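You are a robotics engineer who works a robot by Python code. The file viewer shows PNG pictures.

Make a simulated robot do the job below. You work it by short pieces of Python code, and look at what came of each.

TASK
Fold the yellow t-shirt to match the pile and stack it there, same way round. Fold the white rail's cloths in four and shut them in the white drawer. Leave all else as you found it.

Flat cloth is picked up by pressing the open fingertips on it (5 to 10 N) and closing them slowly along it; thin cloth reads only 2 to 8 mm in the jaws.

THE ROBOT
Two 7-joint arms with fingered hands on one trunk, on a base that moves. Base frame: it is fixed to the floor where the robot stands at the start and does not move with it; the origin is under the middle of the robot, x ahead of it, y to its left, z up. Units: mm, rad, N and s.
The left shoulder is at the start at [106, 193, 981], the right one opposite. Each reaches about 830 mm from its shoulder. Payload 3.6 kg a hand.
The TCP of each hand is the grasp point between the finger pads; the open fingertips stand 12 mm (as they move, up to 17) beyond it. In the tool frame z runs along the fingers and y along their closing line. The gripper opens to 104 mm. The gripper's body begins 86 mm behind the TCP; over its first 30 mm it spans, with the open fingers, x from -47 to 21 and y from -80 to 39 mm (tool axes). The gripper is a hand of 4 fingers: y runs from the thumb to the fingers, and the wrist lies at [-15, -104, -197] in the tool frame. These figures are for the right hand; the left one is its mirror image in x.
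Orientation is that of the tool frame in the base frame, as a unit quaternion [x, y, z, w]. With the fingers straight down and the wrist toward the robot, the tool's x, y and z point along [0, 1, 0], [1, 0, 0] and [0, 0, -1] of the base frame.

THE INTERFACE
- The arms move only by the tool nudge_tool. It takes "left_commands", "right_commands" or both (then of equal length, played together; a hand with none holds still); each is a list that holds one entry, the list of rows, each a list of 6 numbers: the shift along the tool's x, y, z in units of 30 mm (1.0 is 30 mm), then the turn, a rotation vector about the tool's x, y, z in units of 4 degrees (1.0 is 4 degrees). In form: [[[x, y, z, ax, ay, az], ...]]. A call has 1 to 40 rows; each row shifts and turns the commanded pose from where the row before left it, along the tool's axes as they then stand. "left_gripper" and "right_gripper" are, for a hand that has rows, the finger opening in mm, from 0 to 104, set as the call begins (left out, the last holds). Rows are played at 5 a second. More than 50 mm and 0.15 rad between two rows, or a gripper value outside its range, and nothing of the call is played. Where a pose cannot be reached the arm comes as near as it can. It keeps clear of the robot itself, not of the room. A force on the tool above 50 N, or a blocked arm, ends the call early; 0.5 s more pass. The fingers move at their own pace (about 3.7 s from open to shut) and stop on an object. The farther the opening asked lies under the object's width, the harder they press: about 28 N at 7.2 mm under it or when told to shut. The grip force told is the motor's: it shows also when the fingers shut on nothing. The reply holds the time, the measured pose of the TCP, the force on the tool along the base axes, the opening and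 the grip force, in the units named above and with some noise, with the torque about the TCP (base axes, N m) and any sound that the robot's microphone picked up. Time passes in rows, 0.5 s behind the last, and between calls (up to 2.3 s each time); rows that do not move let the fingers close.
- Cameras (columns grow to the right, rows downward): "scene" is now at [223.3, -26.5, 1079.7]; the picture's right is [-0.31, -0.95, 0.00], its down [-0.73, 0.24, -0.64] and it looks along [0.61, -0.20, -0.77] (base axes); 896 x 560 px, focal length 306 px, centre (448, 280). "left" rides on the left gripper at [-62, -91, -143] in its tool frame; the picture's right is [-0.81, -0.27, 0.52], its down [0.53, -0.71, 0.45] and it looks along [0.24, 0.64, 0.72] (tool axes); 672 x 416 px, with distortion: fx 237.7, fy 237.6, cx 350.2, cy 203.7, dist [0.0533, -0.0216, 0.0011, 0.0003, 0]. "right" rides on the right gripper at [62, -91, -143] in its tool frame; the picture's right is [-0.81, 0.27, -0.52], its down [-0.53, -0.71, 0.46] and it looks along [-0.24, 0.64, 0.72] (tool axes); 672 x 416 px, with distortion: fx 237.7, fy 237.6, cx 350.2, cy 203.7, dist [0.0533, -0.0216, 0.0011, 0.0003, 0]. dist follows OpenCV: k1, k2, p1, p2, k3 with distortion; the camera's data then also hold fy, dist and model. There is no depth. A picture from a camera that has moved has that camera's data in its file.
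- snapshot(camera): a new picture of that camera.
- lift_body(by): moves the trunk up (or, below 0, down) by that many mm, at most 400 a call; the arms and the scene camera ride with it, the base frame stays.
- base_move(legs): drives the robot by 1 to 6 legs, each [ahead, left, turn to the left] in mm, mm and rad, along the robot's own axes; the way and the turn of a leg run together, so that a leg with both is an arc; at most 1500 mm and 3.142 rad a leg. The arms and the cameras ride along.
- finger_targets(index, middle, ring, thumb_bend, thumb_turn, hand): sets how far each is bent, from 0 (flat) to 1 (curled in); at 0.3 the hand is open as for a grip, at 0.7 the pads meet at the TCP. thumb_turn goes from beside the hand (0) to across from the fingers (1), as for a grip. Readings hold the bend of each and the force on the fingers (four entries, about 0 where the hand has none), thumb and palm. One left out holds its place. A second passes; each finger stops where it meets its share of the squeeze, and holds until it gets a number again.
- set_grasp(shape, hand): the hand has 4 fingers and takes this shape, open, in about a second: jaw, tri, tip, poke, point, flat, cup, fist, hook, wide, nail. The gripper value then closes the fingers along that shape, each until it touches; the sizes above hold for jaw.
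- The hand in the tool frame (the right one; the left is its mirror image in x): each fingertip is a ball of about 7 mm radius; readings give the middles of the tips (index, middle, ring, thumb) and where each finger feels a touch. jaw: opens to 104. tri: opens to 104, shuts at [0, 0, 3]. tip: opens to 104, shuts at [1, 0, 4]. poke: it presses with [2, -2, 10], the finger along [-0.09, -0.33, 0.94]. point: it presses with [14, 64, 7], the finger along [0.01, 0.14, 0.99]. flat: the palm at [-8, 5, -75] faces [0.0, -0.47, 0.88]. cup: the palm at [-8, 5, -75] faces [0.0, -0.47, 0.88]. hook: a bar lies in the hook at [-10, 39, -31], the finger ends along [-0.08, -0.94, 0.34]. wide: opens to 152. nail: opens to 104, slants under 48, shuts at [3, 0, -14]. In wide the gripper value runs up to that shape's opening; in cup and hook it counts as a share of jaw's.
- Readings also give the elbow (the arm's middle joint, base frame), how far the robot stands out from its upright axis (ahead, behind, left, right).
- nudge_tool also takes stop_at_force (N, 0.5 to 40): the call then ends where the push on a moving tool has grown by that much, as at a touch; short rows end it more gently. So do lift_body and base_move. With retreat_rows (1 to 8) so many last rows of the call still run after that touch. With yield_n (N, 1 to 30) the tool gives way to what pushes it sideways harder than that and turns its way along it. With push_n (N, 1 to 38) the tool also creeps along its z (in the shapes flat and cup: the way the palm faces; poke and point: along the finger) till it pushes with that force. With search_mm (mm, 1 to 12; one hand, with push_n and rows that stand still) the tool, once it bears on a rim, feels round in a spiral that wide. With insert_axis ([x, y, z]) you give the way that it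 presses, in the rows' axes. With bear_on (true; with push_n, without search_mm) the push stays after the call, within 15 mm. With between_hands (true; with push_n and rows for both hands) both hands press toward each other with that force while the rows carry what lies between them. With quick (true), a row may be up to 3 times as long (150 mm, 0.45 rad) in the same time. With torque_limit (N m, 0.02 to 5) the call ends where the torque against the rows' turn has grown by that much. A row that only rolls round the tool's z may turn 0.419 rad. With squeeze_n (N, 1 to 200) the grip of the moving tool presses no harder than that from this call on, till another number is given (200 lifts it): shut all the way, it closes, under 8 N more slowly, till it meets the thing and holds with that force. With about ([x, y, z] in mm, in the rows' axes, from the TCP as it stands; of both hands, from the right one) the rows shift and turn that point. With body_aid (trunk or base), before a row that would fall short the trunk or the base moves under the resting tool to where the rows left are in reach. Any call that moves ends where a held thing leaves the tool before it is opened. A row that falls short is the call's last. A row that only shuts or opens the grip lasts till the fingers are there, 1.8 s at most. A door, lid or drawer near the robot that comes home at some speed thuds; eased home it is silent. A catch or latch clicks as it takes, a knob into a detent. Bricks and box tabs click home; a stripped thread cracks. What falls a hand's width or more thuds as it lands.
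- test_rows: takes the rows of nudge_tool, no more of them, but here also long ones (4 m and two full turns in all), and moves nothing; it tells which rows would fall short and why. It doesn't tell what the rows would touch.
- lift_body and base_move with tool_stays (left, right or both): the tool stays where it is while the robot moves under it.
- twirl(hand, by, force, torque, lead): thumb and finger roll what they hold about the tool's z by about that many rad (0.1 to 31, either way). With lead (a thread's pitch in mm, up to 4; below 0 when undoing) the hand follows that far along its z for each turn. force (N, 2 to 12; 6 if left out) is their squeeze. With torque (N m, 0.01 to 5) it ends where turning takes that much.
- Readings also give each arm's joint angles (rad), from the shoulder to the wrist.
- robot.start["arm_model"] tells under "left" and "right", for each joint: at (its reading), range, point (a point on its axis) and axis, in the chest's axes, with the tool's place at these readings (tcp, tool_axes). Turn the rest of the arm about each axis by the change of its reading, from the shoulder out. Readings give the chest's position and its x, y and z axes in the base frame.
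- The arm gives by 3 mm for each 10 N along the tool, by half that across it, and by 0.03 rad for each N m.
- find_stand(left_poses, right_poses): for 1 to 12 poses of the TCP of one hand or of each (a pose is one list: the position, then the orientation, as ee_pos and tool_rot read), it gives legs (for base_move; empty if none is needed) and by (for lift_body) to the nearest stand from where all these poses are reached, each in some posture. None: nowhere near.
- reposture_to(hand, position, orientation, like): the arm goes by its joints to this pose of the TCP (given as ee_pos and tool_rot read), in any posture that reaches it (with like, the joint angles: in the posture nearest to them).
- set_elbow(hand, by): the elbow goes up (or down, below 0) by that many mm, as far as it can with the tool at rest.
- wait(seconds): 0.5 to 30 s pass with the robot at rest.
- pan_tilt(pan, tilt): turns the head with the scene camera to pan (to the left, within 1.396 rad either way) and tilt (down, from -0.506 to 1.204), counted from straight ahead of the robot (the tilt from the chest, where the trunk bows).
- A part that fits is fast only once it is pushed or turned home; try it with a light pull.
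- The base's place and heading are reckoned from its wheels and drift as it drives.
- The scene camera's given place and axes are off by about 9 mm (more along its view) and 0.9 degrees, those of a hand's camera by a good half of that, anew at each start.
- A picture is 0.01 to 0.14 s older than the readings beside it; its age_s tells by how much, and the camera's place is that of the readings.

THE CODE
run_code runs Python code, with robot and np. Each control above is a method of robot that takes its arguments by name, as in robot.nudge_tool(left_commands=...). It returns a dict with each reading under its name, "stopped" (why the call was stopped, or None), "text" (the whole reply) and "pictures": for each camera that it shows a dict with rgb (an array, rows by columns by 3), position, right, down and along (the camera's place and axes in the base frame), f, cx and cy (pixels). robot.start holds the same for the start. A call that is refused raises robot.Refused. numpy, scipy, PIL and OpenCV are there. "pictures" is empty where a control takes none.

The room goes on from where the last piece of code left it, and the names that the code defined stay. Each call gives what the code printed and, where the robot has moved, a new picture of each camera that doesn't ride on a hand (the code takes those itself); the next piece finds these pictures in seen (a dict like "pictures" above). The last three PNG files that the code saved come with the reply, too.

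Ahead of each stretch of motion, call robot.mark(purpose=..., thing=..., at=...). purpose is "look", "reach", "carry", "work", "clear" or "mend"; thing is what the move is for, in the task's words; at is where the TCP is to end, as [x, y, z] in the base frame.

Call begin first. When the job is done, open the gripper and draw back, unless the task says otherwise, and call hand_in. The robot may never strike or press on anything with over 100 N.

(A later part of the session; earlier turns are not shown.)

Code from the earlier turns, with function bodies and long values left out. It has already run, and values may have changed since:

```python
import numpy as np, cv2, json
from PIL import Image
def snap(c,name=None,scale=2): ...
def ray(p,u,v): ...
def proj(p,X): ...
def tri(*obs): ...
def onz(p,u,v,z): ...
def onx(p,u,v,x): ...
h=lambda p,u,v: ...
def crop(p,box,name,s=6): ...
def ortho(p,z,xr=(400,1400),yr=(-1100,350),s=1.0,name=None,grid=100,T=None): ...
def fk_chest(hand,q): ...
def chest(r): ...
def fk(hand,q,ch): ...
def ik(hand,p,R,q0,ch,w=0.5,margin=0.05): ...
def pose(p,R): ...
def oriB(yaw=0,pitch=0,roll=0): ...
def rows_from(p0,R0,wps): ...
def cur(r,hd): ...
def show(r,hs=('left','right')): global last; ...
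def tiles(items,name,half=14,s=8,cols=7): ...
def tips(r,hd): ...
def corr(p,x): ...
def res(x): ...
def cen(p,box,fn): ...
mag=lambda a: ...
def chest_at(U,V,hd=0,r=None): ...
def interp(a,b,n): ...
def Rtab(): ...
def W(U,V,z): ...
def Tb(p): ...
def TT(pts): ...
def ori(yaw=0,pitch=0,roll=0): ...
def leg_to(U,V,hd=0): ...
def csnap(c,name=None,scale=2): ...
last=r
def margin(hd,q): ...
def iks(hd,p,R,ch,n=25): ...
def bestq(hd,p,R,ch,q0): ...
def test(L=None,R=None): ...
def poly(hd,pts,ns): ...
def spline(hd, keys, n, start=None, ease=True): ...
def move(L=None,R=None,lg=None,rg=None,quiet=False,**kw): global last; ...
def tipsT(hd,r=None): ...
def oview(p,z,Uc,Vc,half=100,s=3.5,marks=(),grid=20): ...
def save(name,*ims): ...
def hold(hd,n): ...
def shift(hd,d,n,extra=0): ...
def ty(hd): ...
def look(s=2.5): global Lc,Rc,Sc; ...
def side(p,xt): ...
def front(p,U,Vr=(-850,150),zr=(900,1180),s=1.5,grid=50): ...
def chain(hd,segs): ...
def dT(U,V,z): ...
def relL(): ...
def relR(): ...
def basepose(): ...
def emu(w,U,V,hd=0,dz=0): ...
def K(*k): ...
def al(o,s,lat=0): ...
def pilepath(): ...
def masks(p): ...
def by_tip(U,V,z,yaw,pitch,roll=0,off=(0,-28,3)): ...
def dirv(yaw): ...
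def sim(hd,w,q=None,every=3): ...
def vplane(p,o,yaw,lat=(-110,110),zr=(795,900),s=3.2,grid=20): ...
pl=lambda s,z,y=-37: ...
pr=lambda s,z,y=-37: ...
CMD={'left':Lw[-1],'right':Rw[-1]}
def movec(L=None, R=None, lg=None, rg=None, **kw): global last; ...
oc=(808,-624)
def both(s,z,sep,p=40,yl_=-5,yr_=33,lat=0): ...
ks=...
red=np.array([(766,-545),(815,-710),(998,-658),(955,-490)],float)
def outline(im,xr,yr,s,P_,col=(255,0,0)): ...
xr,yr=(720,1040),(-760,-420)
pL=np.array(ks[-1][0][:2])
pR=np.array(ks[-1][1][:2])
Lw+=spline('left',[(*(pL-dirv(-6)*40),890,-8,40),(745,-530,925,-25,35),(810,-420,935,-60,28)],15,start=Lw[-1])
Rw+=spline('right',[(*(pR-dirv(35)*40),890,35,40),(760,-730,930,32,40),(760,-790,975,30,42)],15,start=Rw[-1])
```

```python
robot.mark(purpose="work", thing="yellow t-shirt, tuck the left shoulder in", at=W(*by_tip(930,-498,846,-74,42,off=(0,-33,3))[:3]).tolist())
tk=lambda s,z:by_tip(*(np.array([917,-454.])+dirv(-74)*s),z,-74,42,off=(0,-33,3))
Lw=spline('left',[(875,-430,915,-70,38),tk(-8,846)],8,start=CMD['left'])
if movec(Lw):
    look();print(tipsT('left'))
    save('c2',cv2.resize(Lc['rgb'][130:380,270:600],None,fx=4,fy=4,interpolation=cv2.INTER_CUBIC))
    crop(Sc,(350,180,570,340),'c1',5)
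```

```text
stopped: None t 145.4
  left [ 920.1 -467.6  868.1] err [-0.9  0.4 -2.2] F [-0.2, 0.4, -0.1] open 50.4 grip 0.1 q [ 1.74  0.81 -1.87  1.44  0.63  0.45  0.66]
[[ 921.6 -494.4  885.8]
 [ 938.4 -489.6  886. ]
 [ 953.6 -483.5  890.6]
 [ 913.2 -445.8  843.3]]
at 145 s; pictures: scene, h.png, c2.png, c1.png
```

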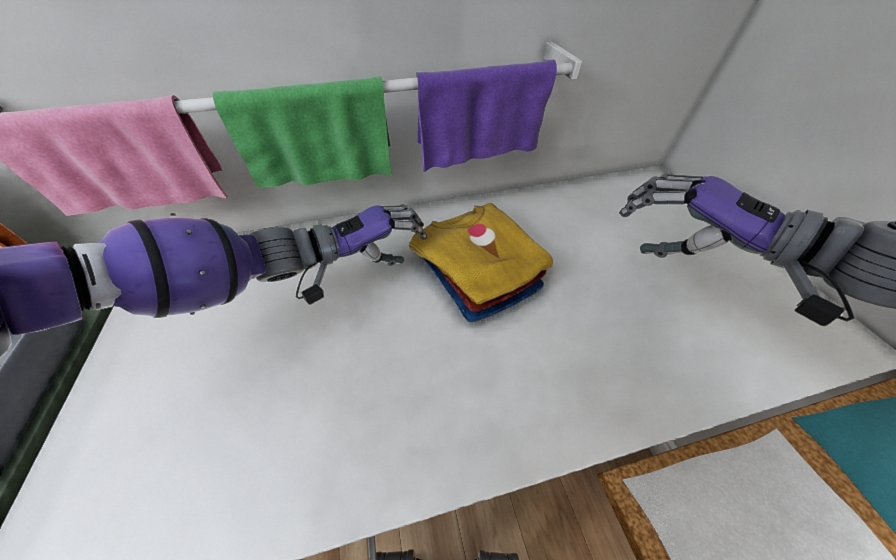

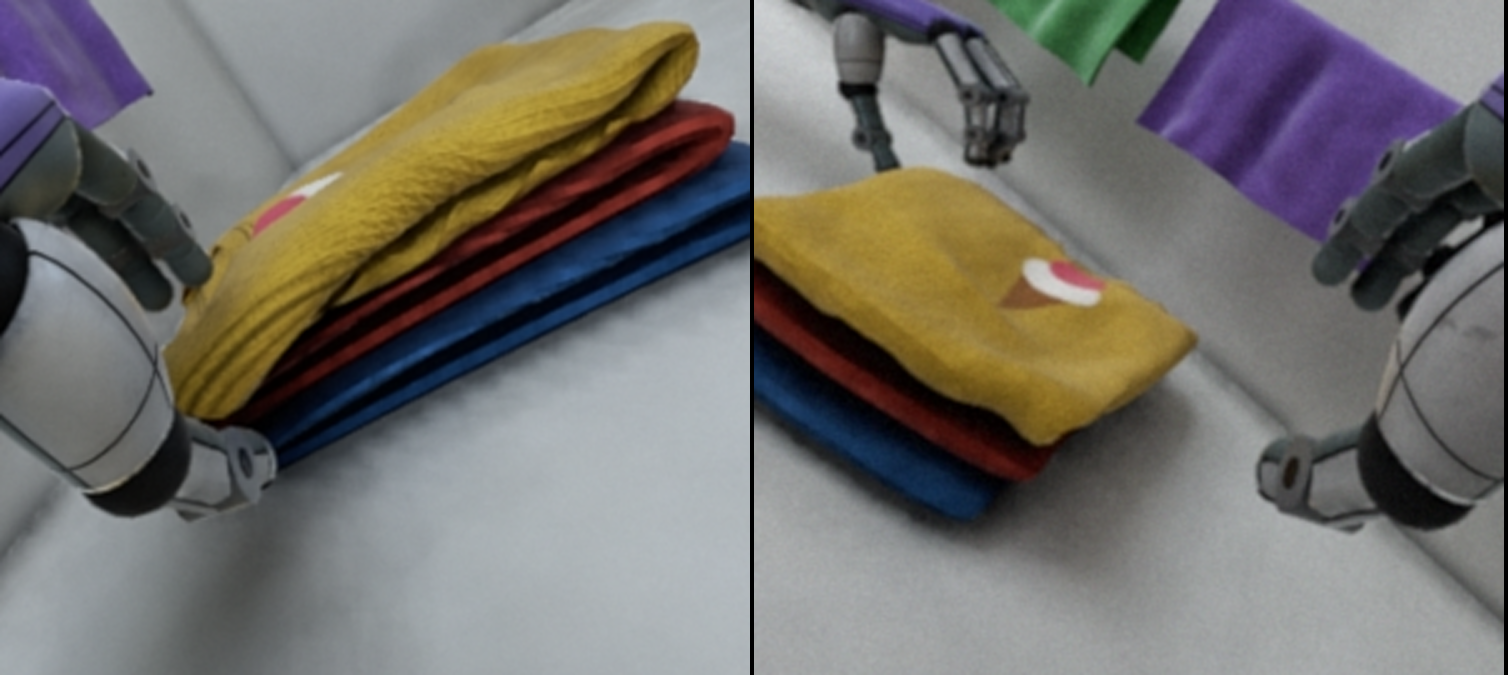

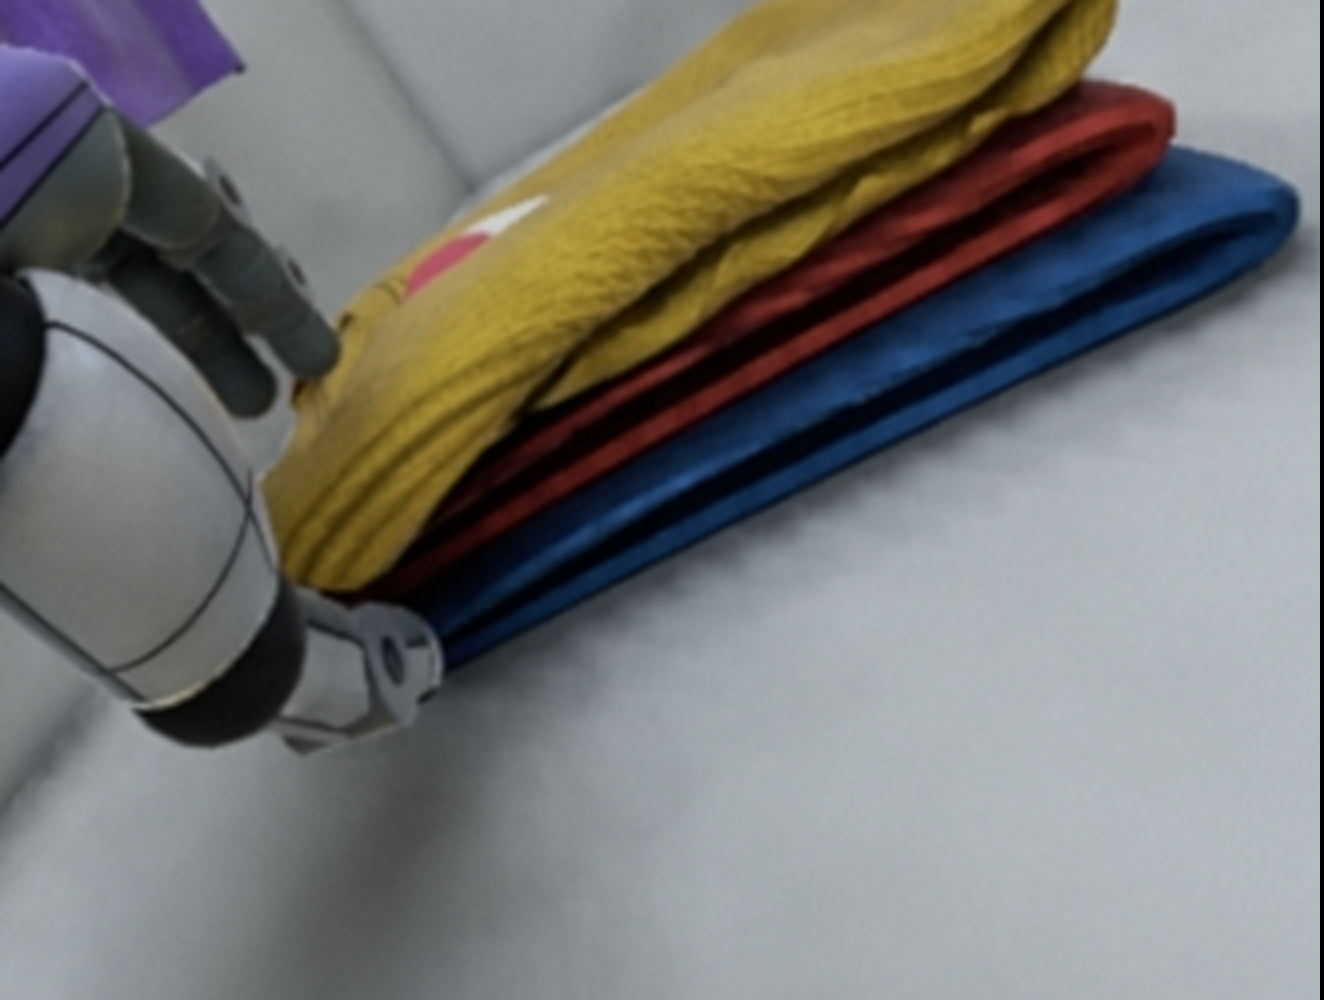

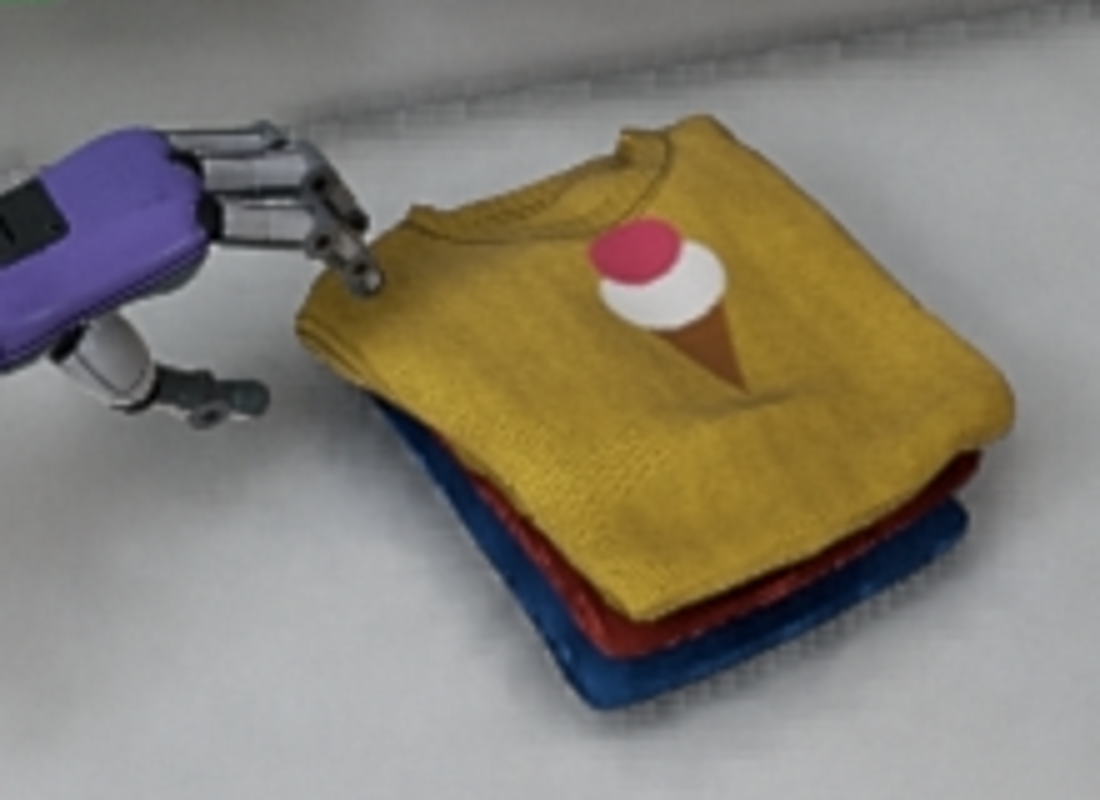

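```python
tk=lambda s,z:by_tip(*(np.array([923,-452.])+dirv(-74)*s),z,-74,42,off=(0,-33,3))
Lw=spline('left',[tk(8,847),tk(46,849)],9,start=CMD['left'])
if movec(Lw):
    look();print(tipsT('left'))
    save('c2',cv2.resize(Lc['rgb'][130:380,270:600],None,fx=3,fy=3,interpolation=cv2.INTER_CUBIC))
    crop(Sc,(350,180,570,340),'c1',5)
```

```text
stopped: None t 147.6
  left [ 941.5 -517.4  871.4] err [-0.4  0.5 -1.9] F [0.1, 1.0, 0.1] open 50.6 grip 0.0 q [ 1.75  0.65 -1.85  1.3   0.63  0.43  0.71]
[[ 943.  -544.2  889.1]
 [ 959.7 -539.4  889.3]
 [ 974.9 -533.3  893.9]
 [ 934.6 -495.6  846.6]]
at 148 s; pictures: scene, h.png, c2.png, c1.png
```

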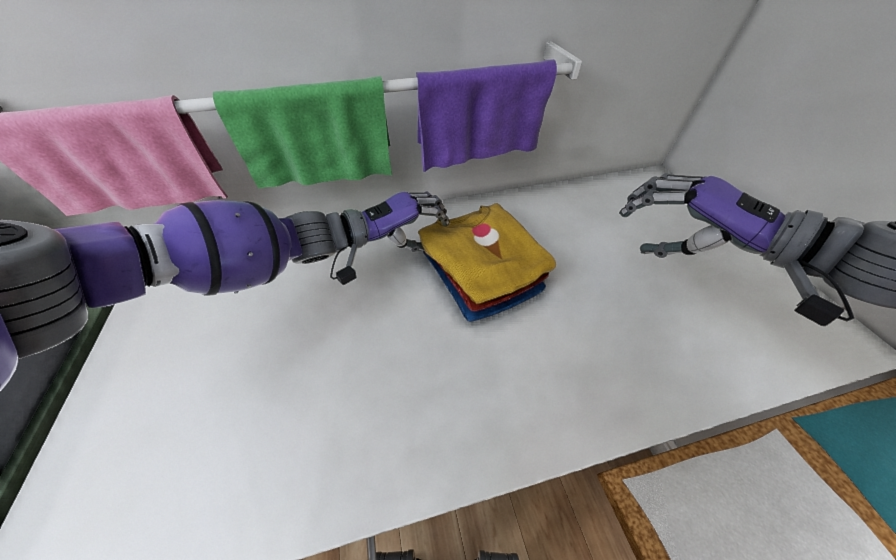

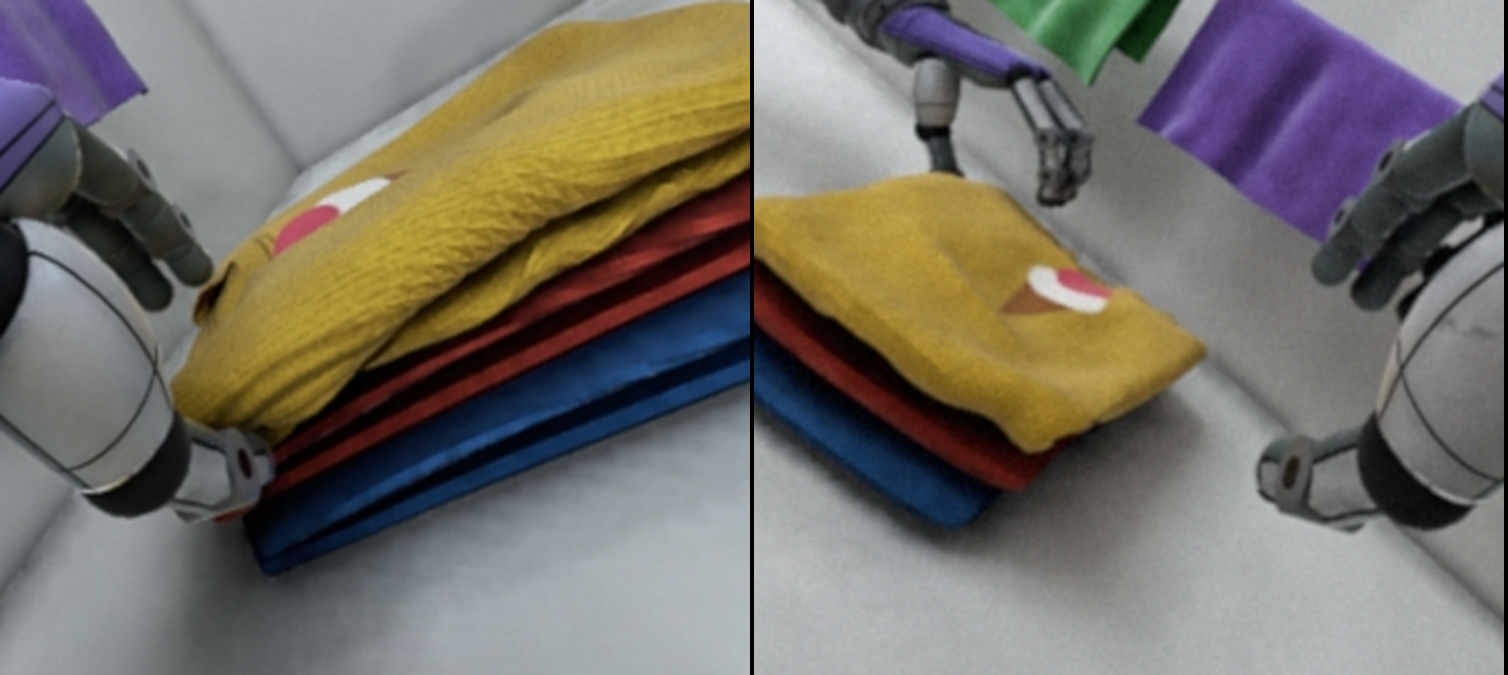

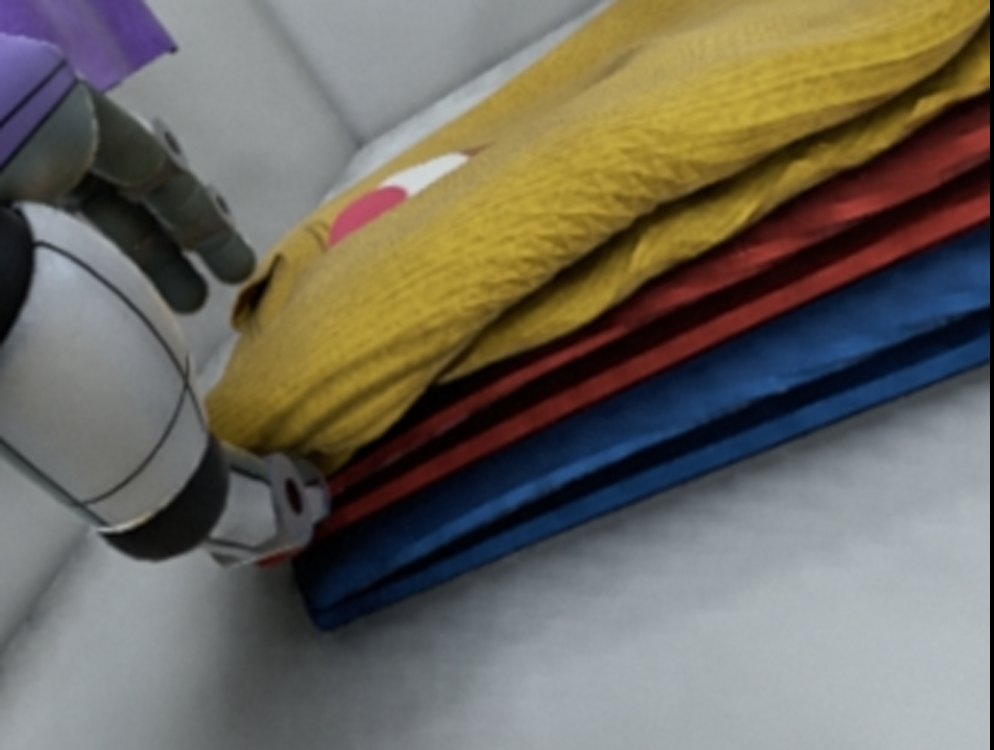

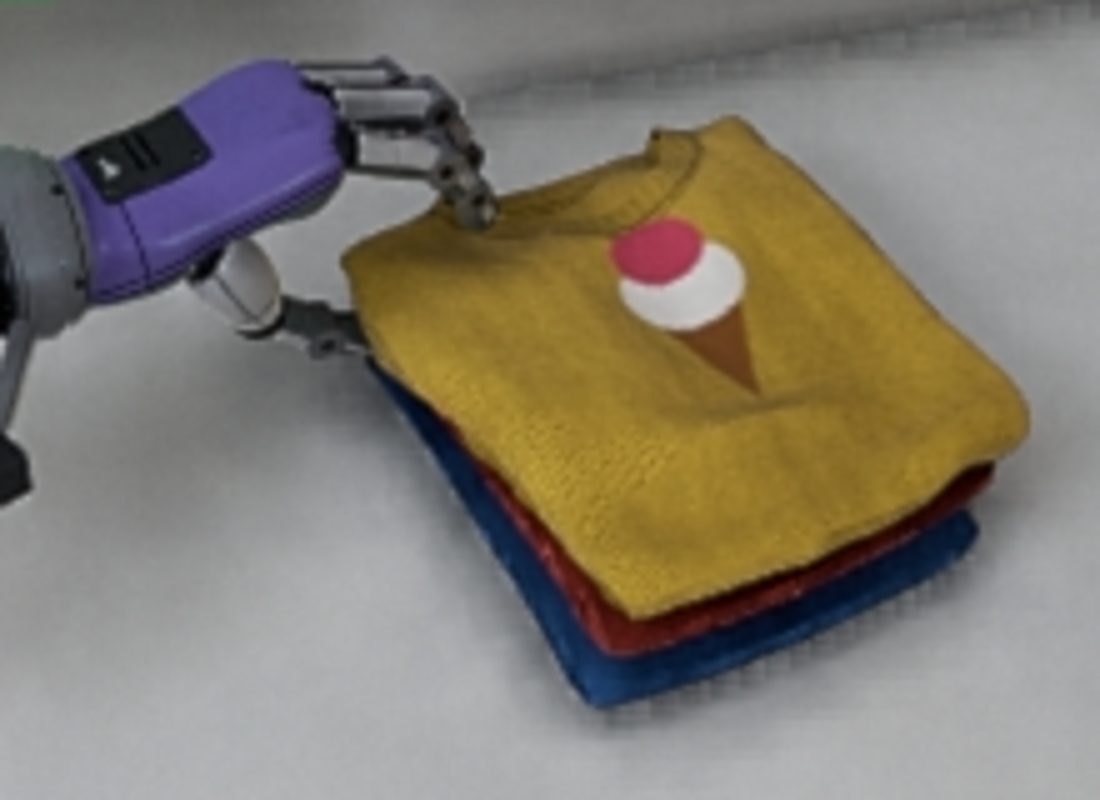

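```python
robot.mark(purpose="clear", thing="yellow t-shirt on the pile", at=W(860,-440,1000).tolist())
Lw=spline('left',[tk(40,846),tk(0,846),(895,-430,905,-62,44),(860,-430,1000,-35,55)],13,start=CMD['left'])
if movec(Lw,lg=36):
    look()
    save('o0',outline(ortho(Sc,860,xr=xr,yr=yr,s=2,T=TT,grid=50),xr,yr,2,red),cv2.resize(Sc['rgb'][180:340,390:590],None,fx=4,fy=4,interpolation=cv2.INTER_CUBIC))
    save('l',cv2.resize(Lc['rgb'],None,fx=2,fy=2,interpolation=cv2.INTER_CUBIC));save('r',cv2.resize(Rc['rgb'],None,fx=2,fy=2,interpolation=cv2.INTER_CUBIC))
```

```text
stopped: None t 150.7
  left [ 859.8 -429.4  998. ] err [-0.2  0.6 -2. ] F [0.1, 0.8, -0.7] open 35.2 grip 0.1 q [ 0.47  0.33 -0.22  2.33  0.16 -0.61  0.2 ]
at 151 s; pictures: scene, o0.png, l.png, r.png
```

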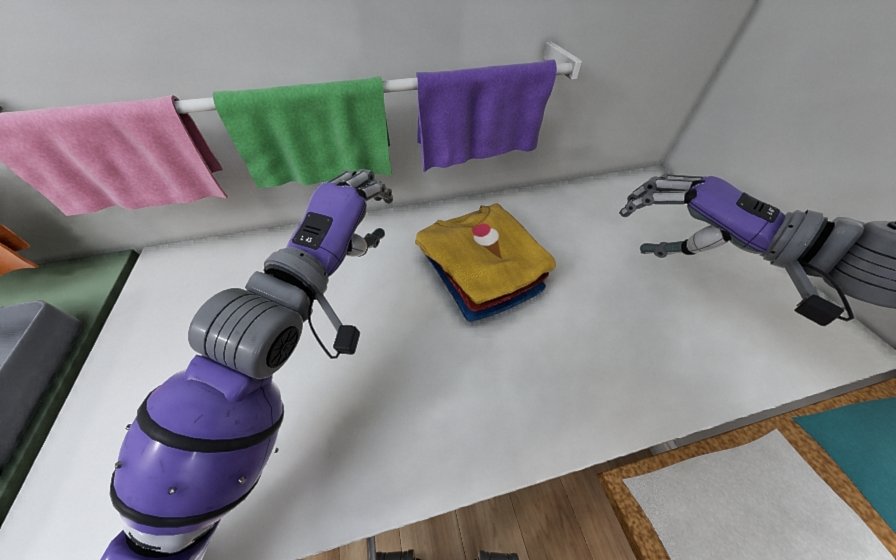

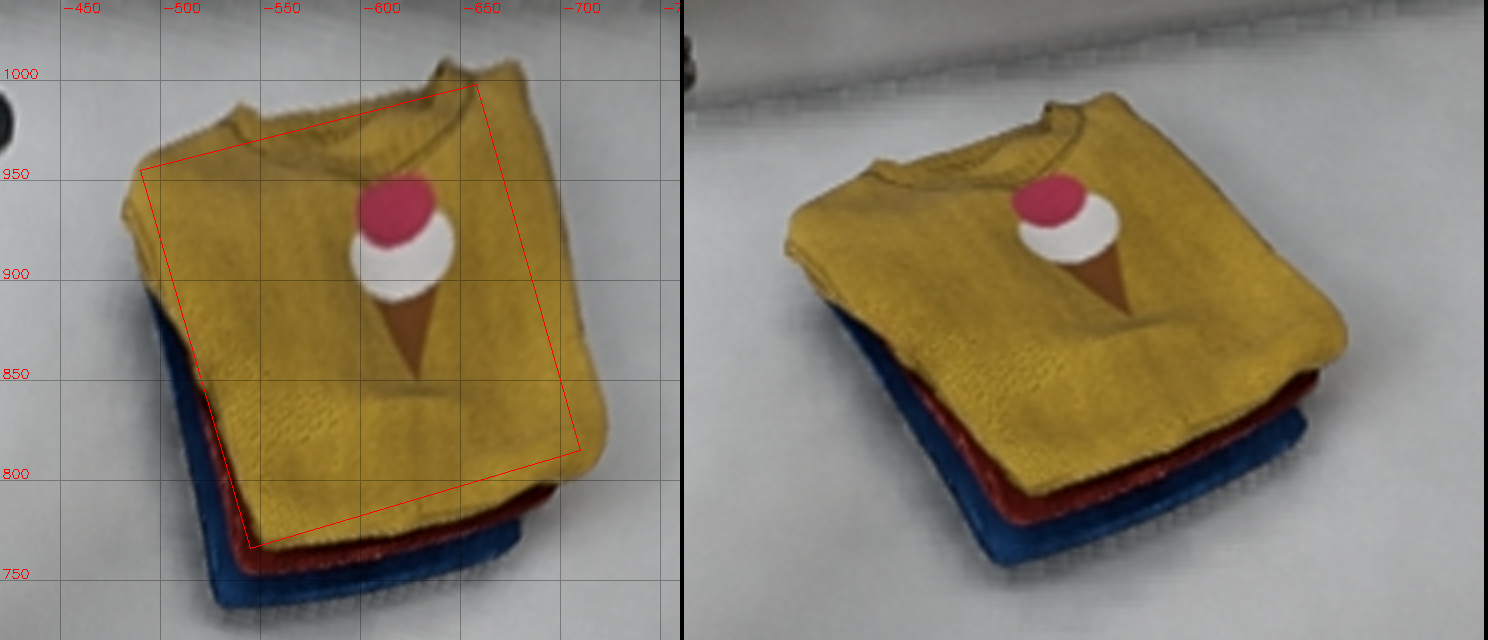

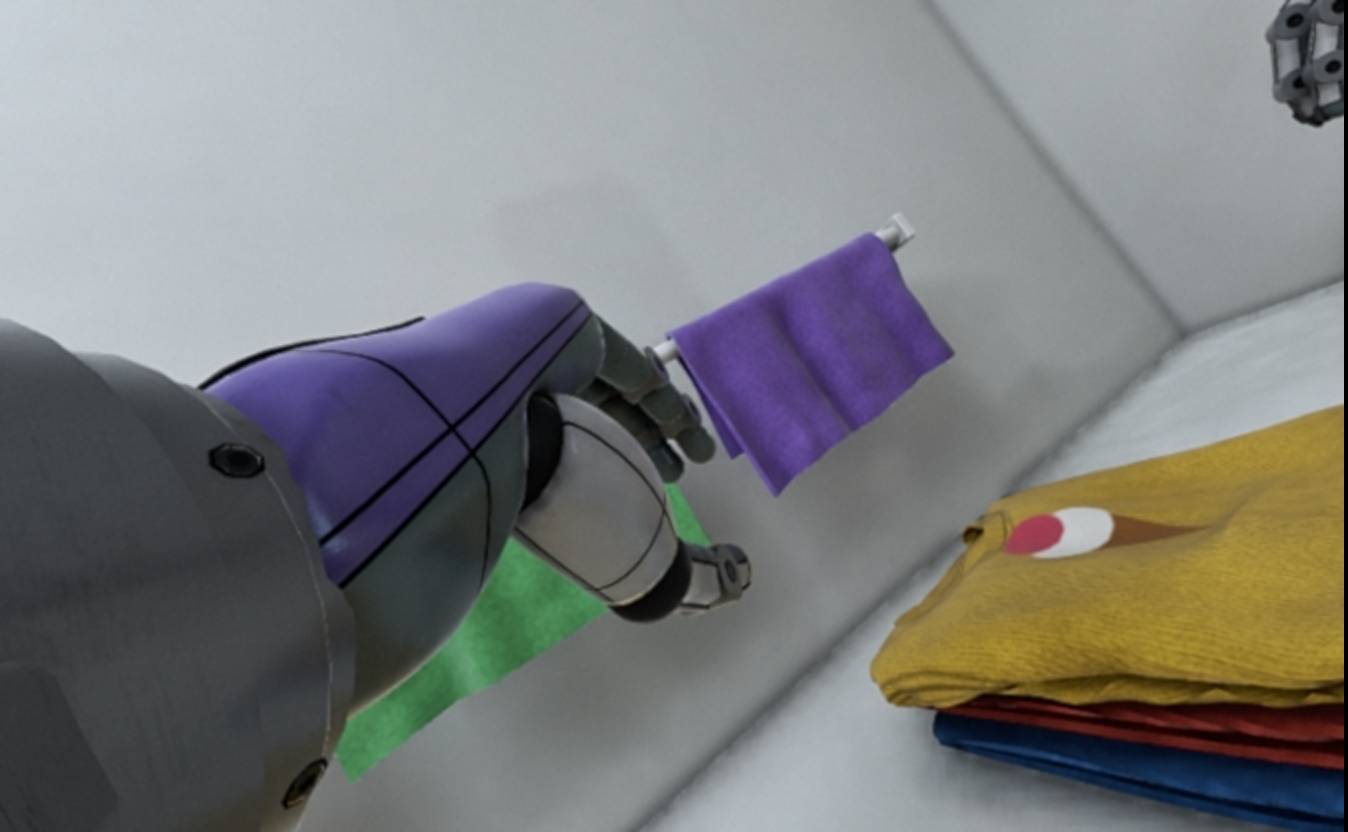

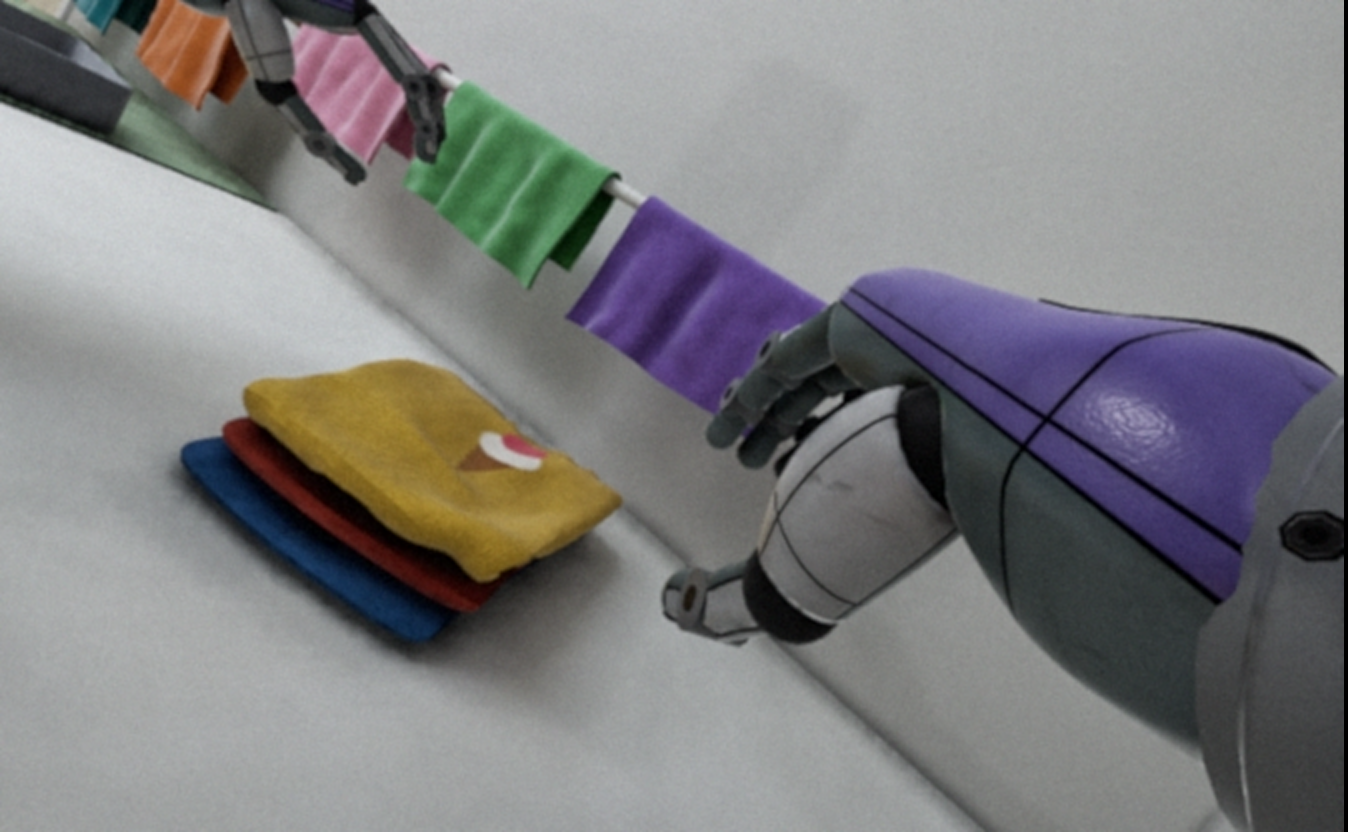

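```python
H=lambda p,u,v:(p,u/2-.25,v/2-.25)
pts={'purp front BL':[(Sc,424.5,171),H(Lc,778,496),H(Rc,566,317)],'purp back BL':[(Sc,418.5,143.5),H(Lc,732,459)],'purp front BR':[(Sc,535,149.5),H(Lc,954,354)],
'green front BR':[(Sc,391,174),H(Rc,528,289)],'green back BR':[(Sc,389.5,147),H(Rc,568,270)],'green front BL':[(Sc,259,188),H(Lc,353,781),H(Rc,405,186)],
'pink front BR':[(Sc,227.5,197),H(Rc,368,165)],'pink back BR':[(Sc,222.5,169.5),H(Rc,410,158)],'purp top L':[(Sc,417,73),H(Lc,667,333),H(Rc,653,196)],'purp top R':[(Sc,555,60),H(Lc,873,232)],
'rail at purp L':[(Sc,417,84),H(Rc,640,202)]}
it=[]
for k,obs in pts.items():
    X,e=tri(*obs);print(k,Tb(X),e);it+=[(k,)+o_ for o_ in obs]
tiles(it,'t1',half=12,s=7,cols=8)
Image.fromarray(np.vstack([front(p,1035,Vr=(-830,-170),zr=(930,1140),s=2,grid=20) for p in (Sc,Lc,Rc)])).save('o1.png')
```

```text
purp front BL [1011.5 -521.5  960.5] [1.8, 2.0, 1.3]
purp back BL [1045.9 -519.9  997.9] [1.7, 1.7]
purp front BR [1018.2 -746.3  970.2] [2.4, 2.4]
green front BR [1016.3 -460.8  961.3] [0.8, 0.8]
green back BR [1043.1 -468.1 1000. ] [0.8, 0.8]
green front BL [1022.6 -233.3  968.2] [0.7, 2.4, 2.2]
pink front BR [1011.1 -184.3  966.4] [1.0, 1.0]
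pink back BR [1043.6 -188.8  999.5] [0.8, 0.8]
purp top L [1027.2 -522.5 1112.7] [3.6, 1.9, 2.4]
purp top R [1030.2 -758.  1111.5] [3.2, 3.2]
rail at purp L [1016.9 -520.3 1101.1] [3.5, 3.5]
at 151 s; pictures: t1.png, o1.png
```

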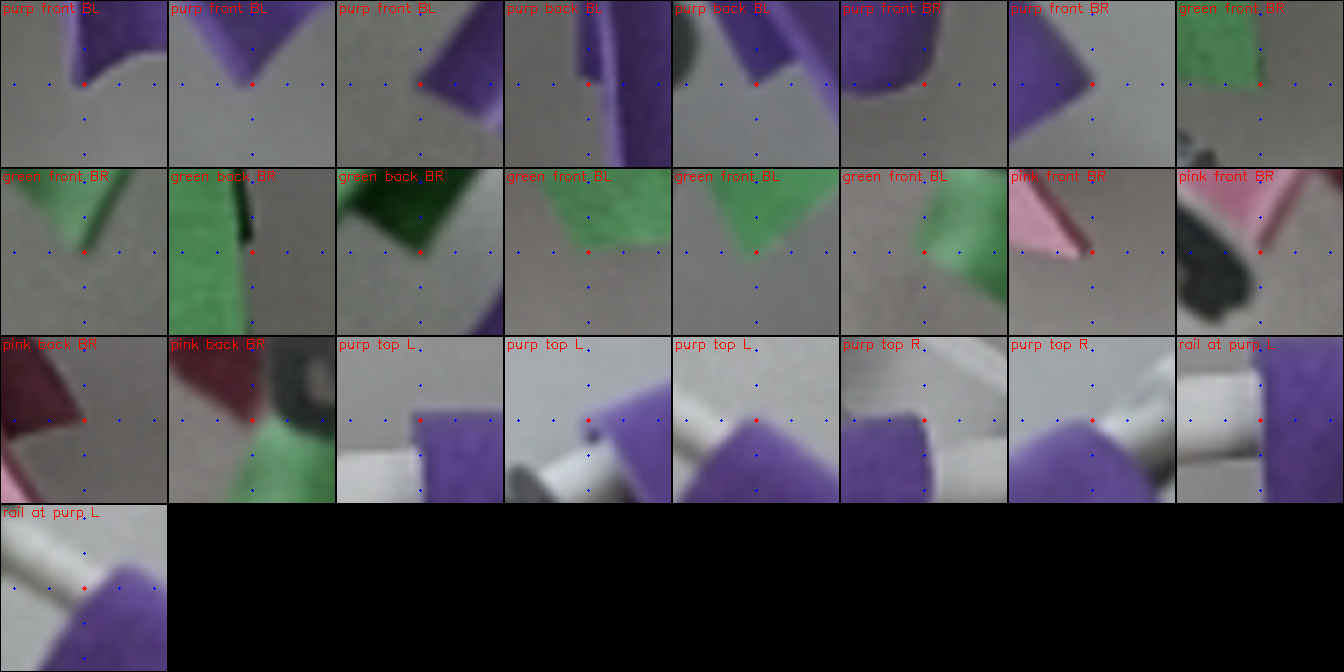

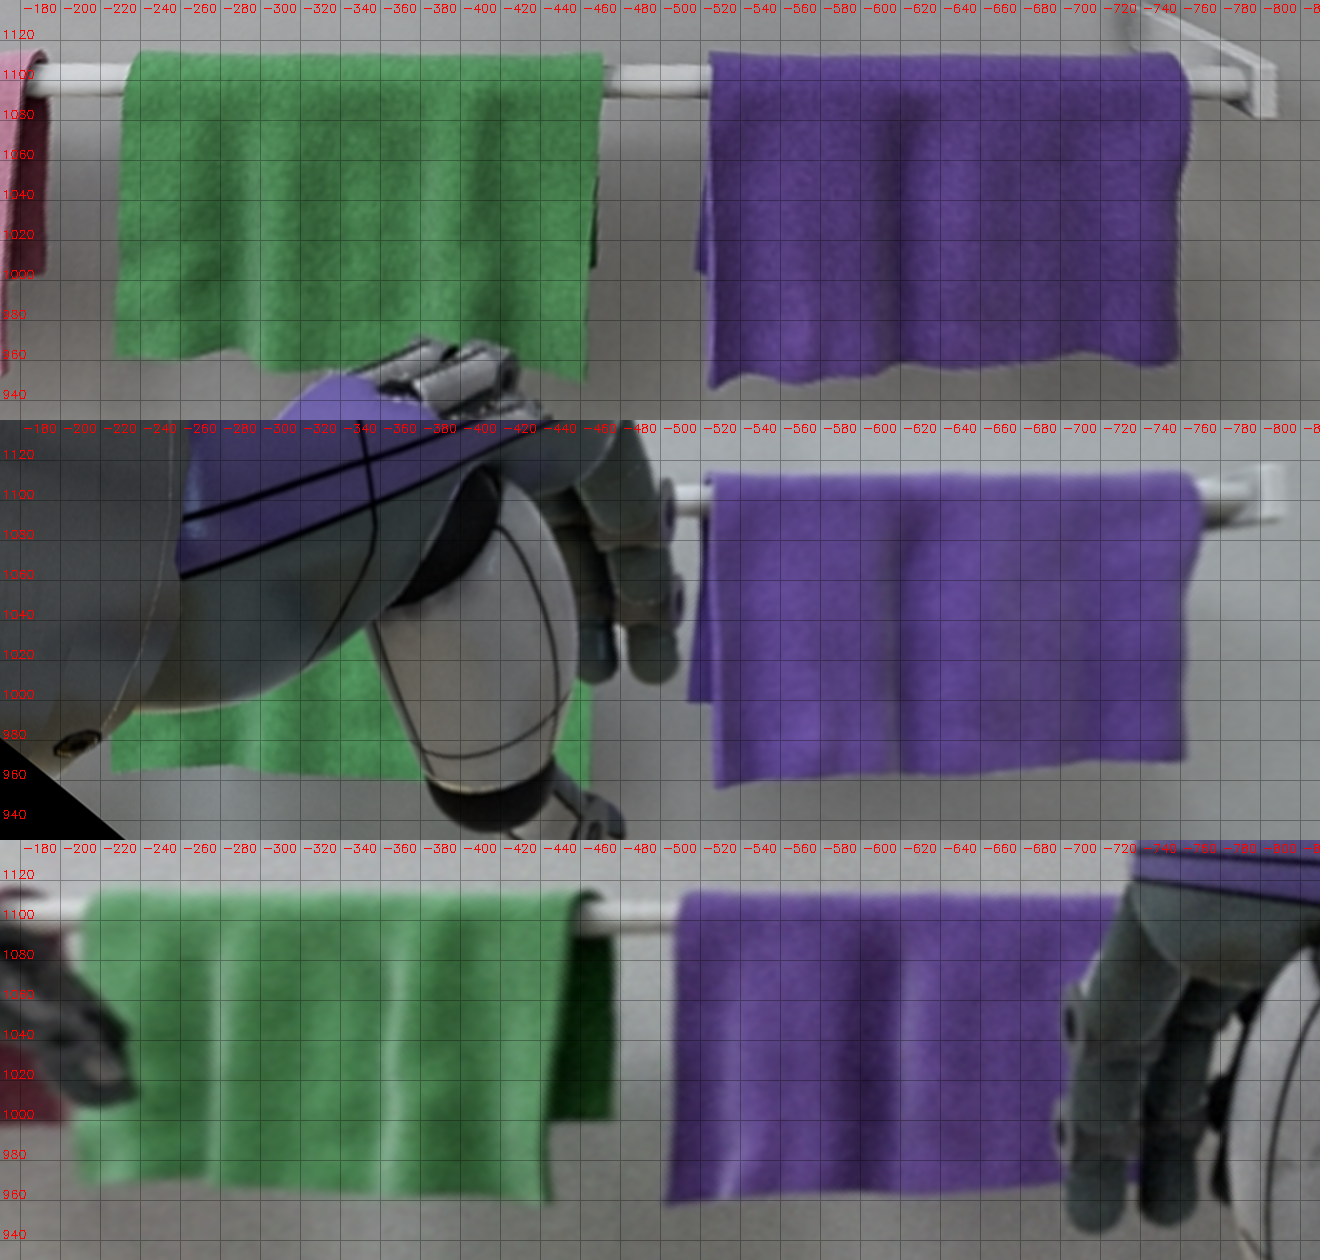

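```python
RU,RZ=1029.,1100.5
def rl(V,pitch,d,yaw=0):
    a=np.radians(pitch);return (RU+np.sin(a)*d,V,RZ-np.cos(a)*d,yaw,pitch)
robot.mark(purpose="reach", thing="purple cloth on the white rail", at=W(*rl(-549,85,3)[:3]).tolist())
Lw=spline('left',[(915,-510,1075,-14,74),rl(-549,85,-45)],12,start=CMD['left'])
Rw=spline('right',[(900,-755,1090,12,48),rl(-735,52,-45)],12,start=CMD['right'])
fut=spline('left',[rl(-549,85,3),rl(-549,85,-30),(900,-549,1150,0,65)],10,start=Lw[-1]);futR=spline('right',[rl(-735,52,3),rl(-735,52,-30),(900,-735,1150,0,55)],10,start=Rw[-1])
print(test(Lw+fut,Rw+futR));sim('left',Lw+fut);sim('right',Rw+futR)
if movec(Lw,Rw,lg=38,rg=38):
    look();print(last['left_fingertips'],last['right_fingertips'],Tb(last['left_elbow']),Tb(last['right_elbow']))
    save('l',cv2.resize(Lc['rgb'],None,fx=2,fy=2,interpolation=cv2.INTER_CUBIC));save('r',cv2.resize(Rc['rgb'],None,fx=2,fy=2,interpolation=cv2.INTER_CUBIC))
```

```text
every row is in reach
left min z elbow/forearm/wrist [865, 904, 1013] max err 0.0 end q [ 0.9  -0.4  -0.57  1.91 -1.21 -0.97  0.59] end elbow [ 545.4 -383.2  929.6]
right min z elbow/forearm/wrist [1135, 1110, 1061] max err 0.0 end q [ 2.24  1.14 -1.79  2.02 -0.12 -0.62  1.76] end elbow [ 426.2 -890.4 1198.9]
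stopped: None t 155.3
  left [ 984.8 -548.4 1102.2] err [ 0.6  0.6 -2.2] F [-0.3, 0.6, 0.0] open 36.8 grip 0.1 q [ 1.39  0.17 -1.18  1.46 -1.22 -1.33  1.56]
  right [ 994.5 -733.8 1128. ] err [ 1.   1.2 -0.2] F [-0.1, -0.2, -0.2] open 38.4 grip 0.1 q [ 2.34  0.82 -2.03  1.62 -0.23 -0.51  2.05]
[[-6.0, 25.6, 3.9], [10.6, 26.1, 4.2], [28.3, 26.6, 0.5], [-0.1, -27.0, 2.5]] [[6.0, 25.5, 4.1], [-10.6, 25.5, 4.1], [-27.6, 26.2, -0.6], [-0.3, -26.9, 2.6]] [ 699.  -257.9  994. ] [ 510.7 -850.  1232. ]
at 155 s; pictures: scene, h.png, l.png, r.png
```

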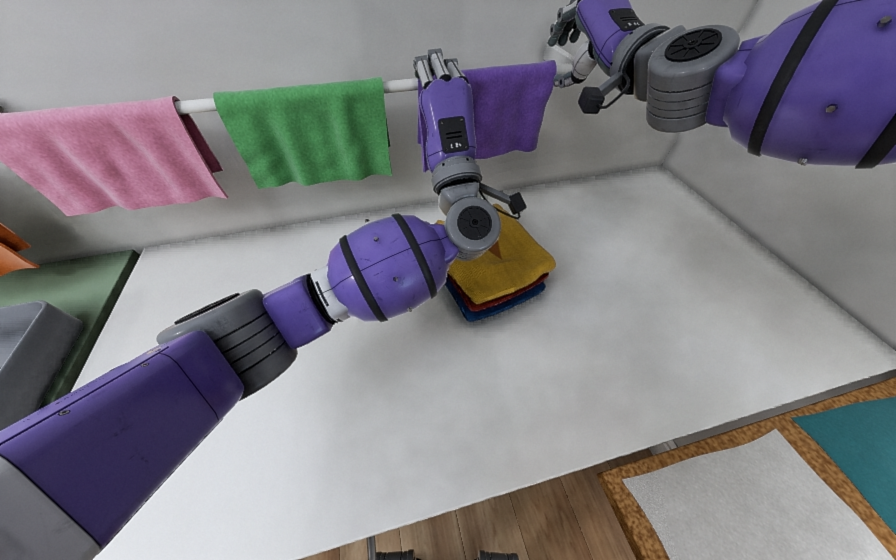

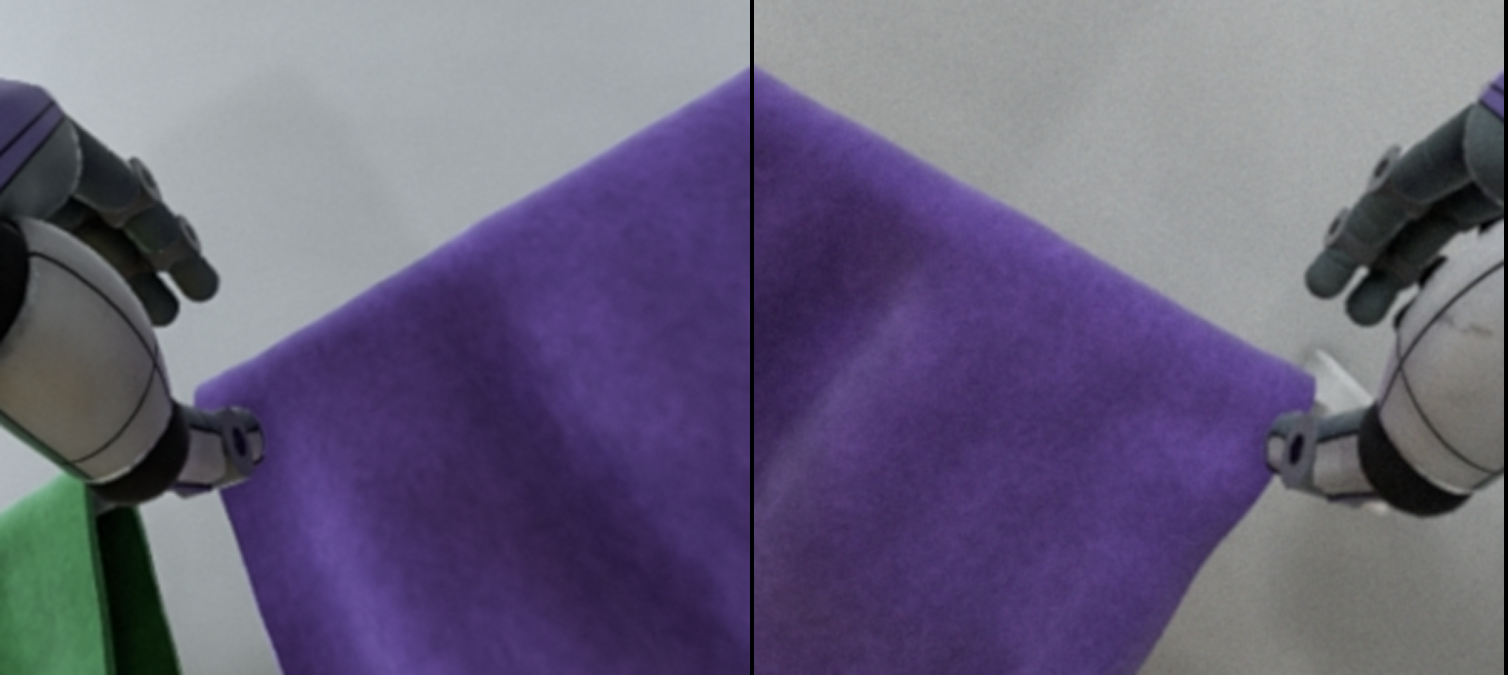

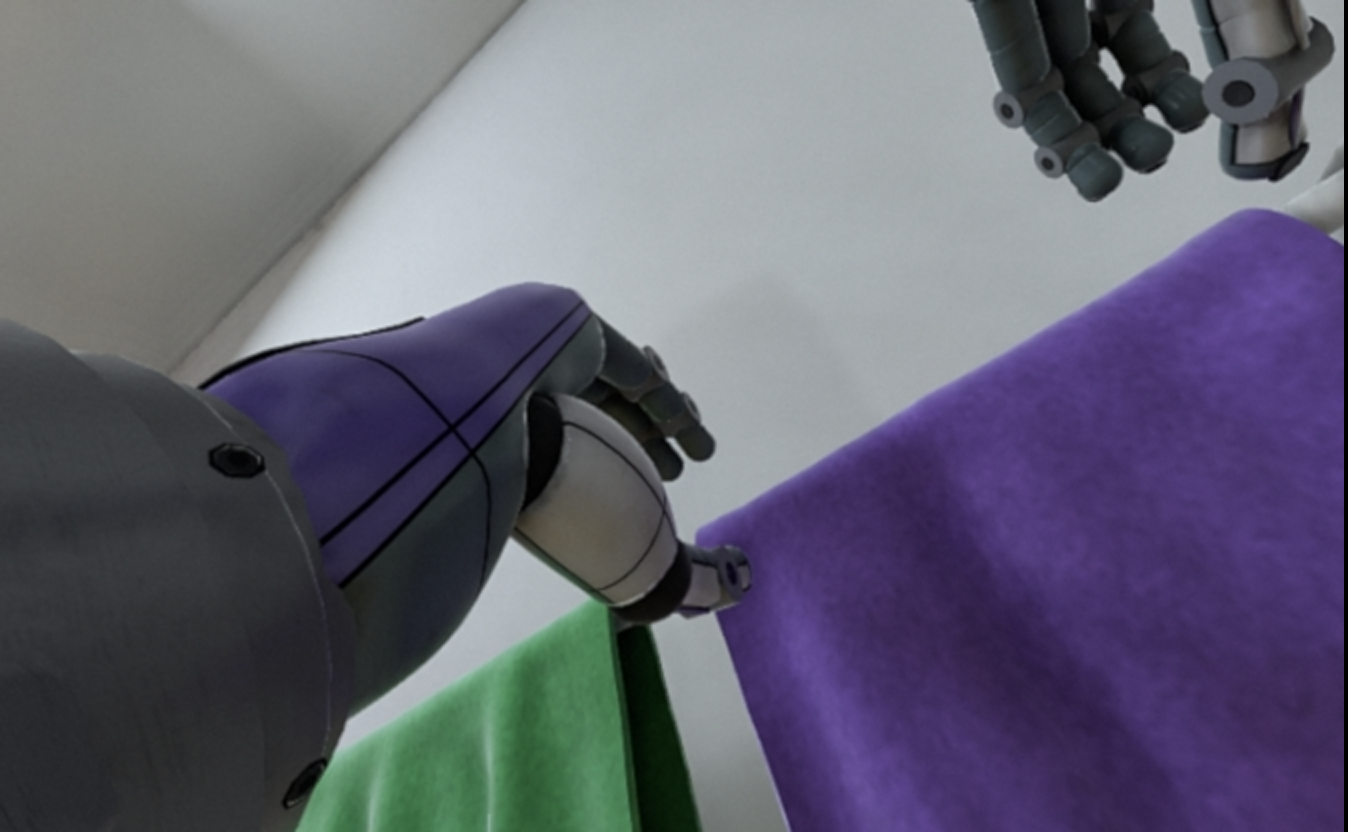

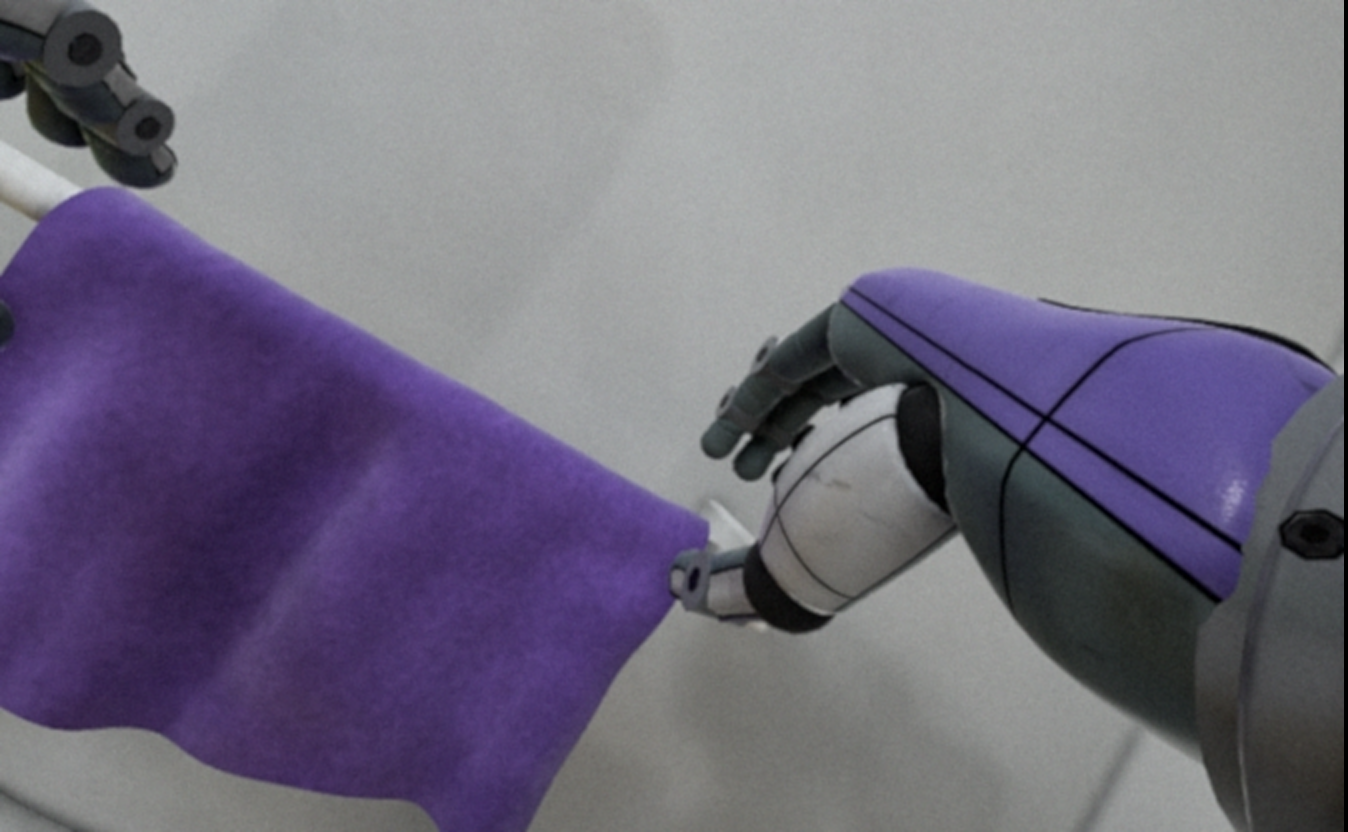

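```python
save('o0',np.vstack([np.hstack([front(p,1029,Vr=vr,zr=(1070,1130),s=6,grid=10) for vr in [(-570,-460),(-810,-700)]]) for p in (Sc,Lc,Rc)]))
print([Tb(p['position']) for p in (Sc,Lc,Rc)])
```

```text
[array([ 501.8, -435.9, 1283.5]), array([ 831.5, -611.5, 1023.6]), array([ 831. , -669.4, 1142.8])]
at 155 s; pictures: o0.png
```

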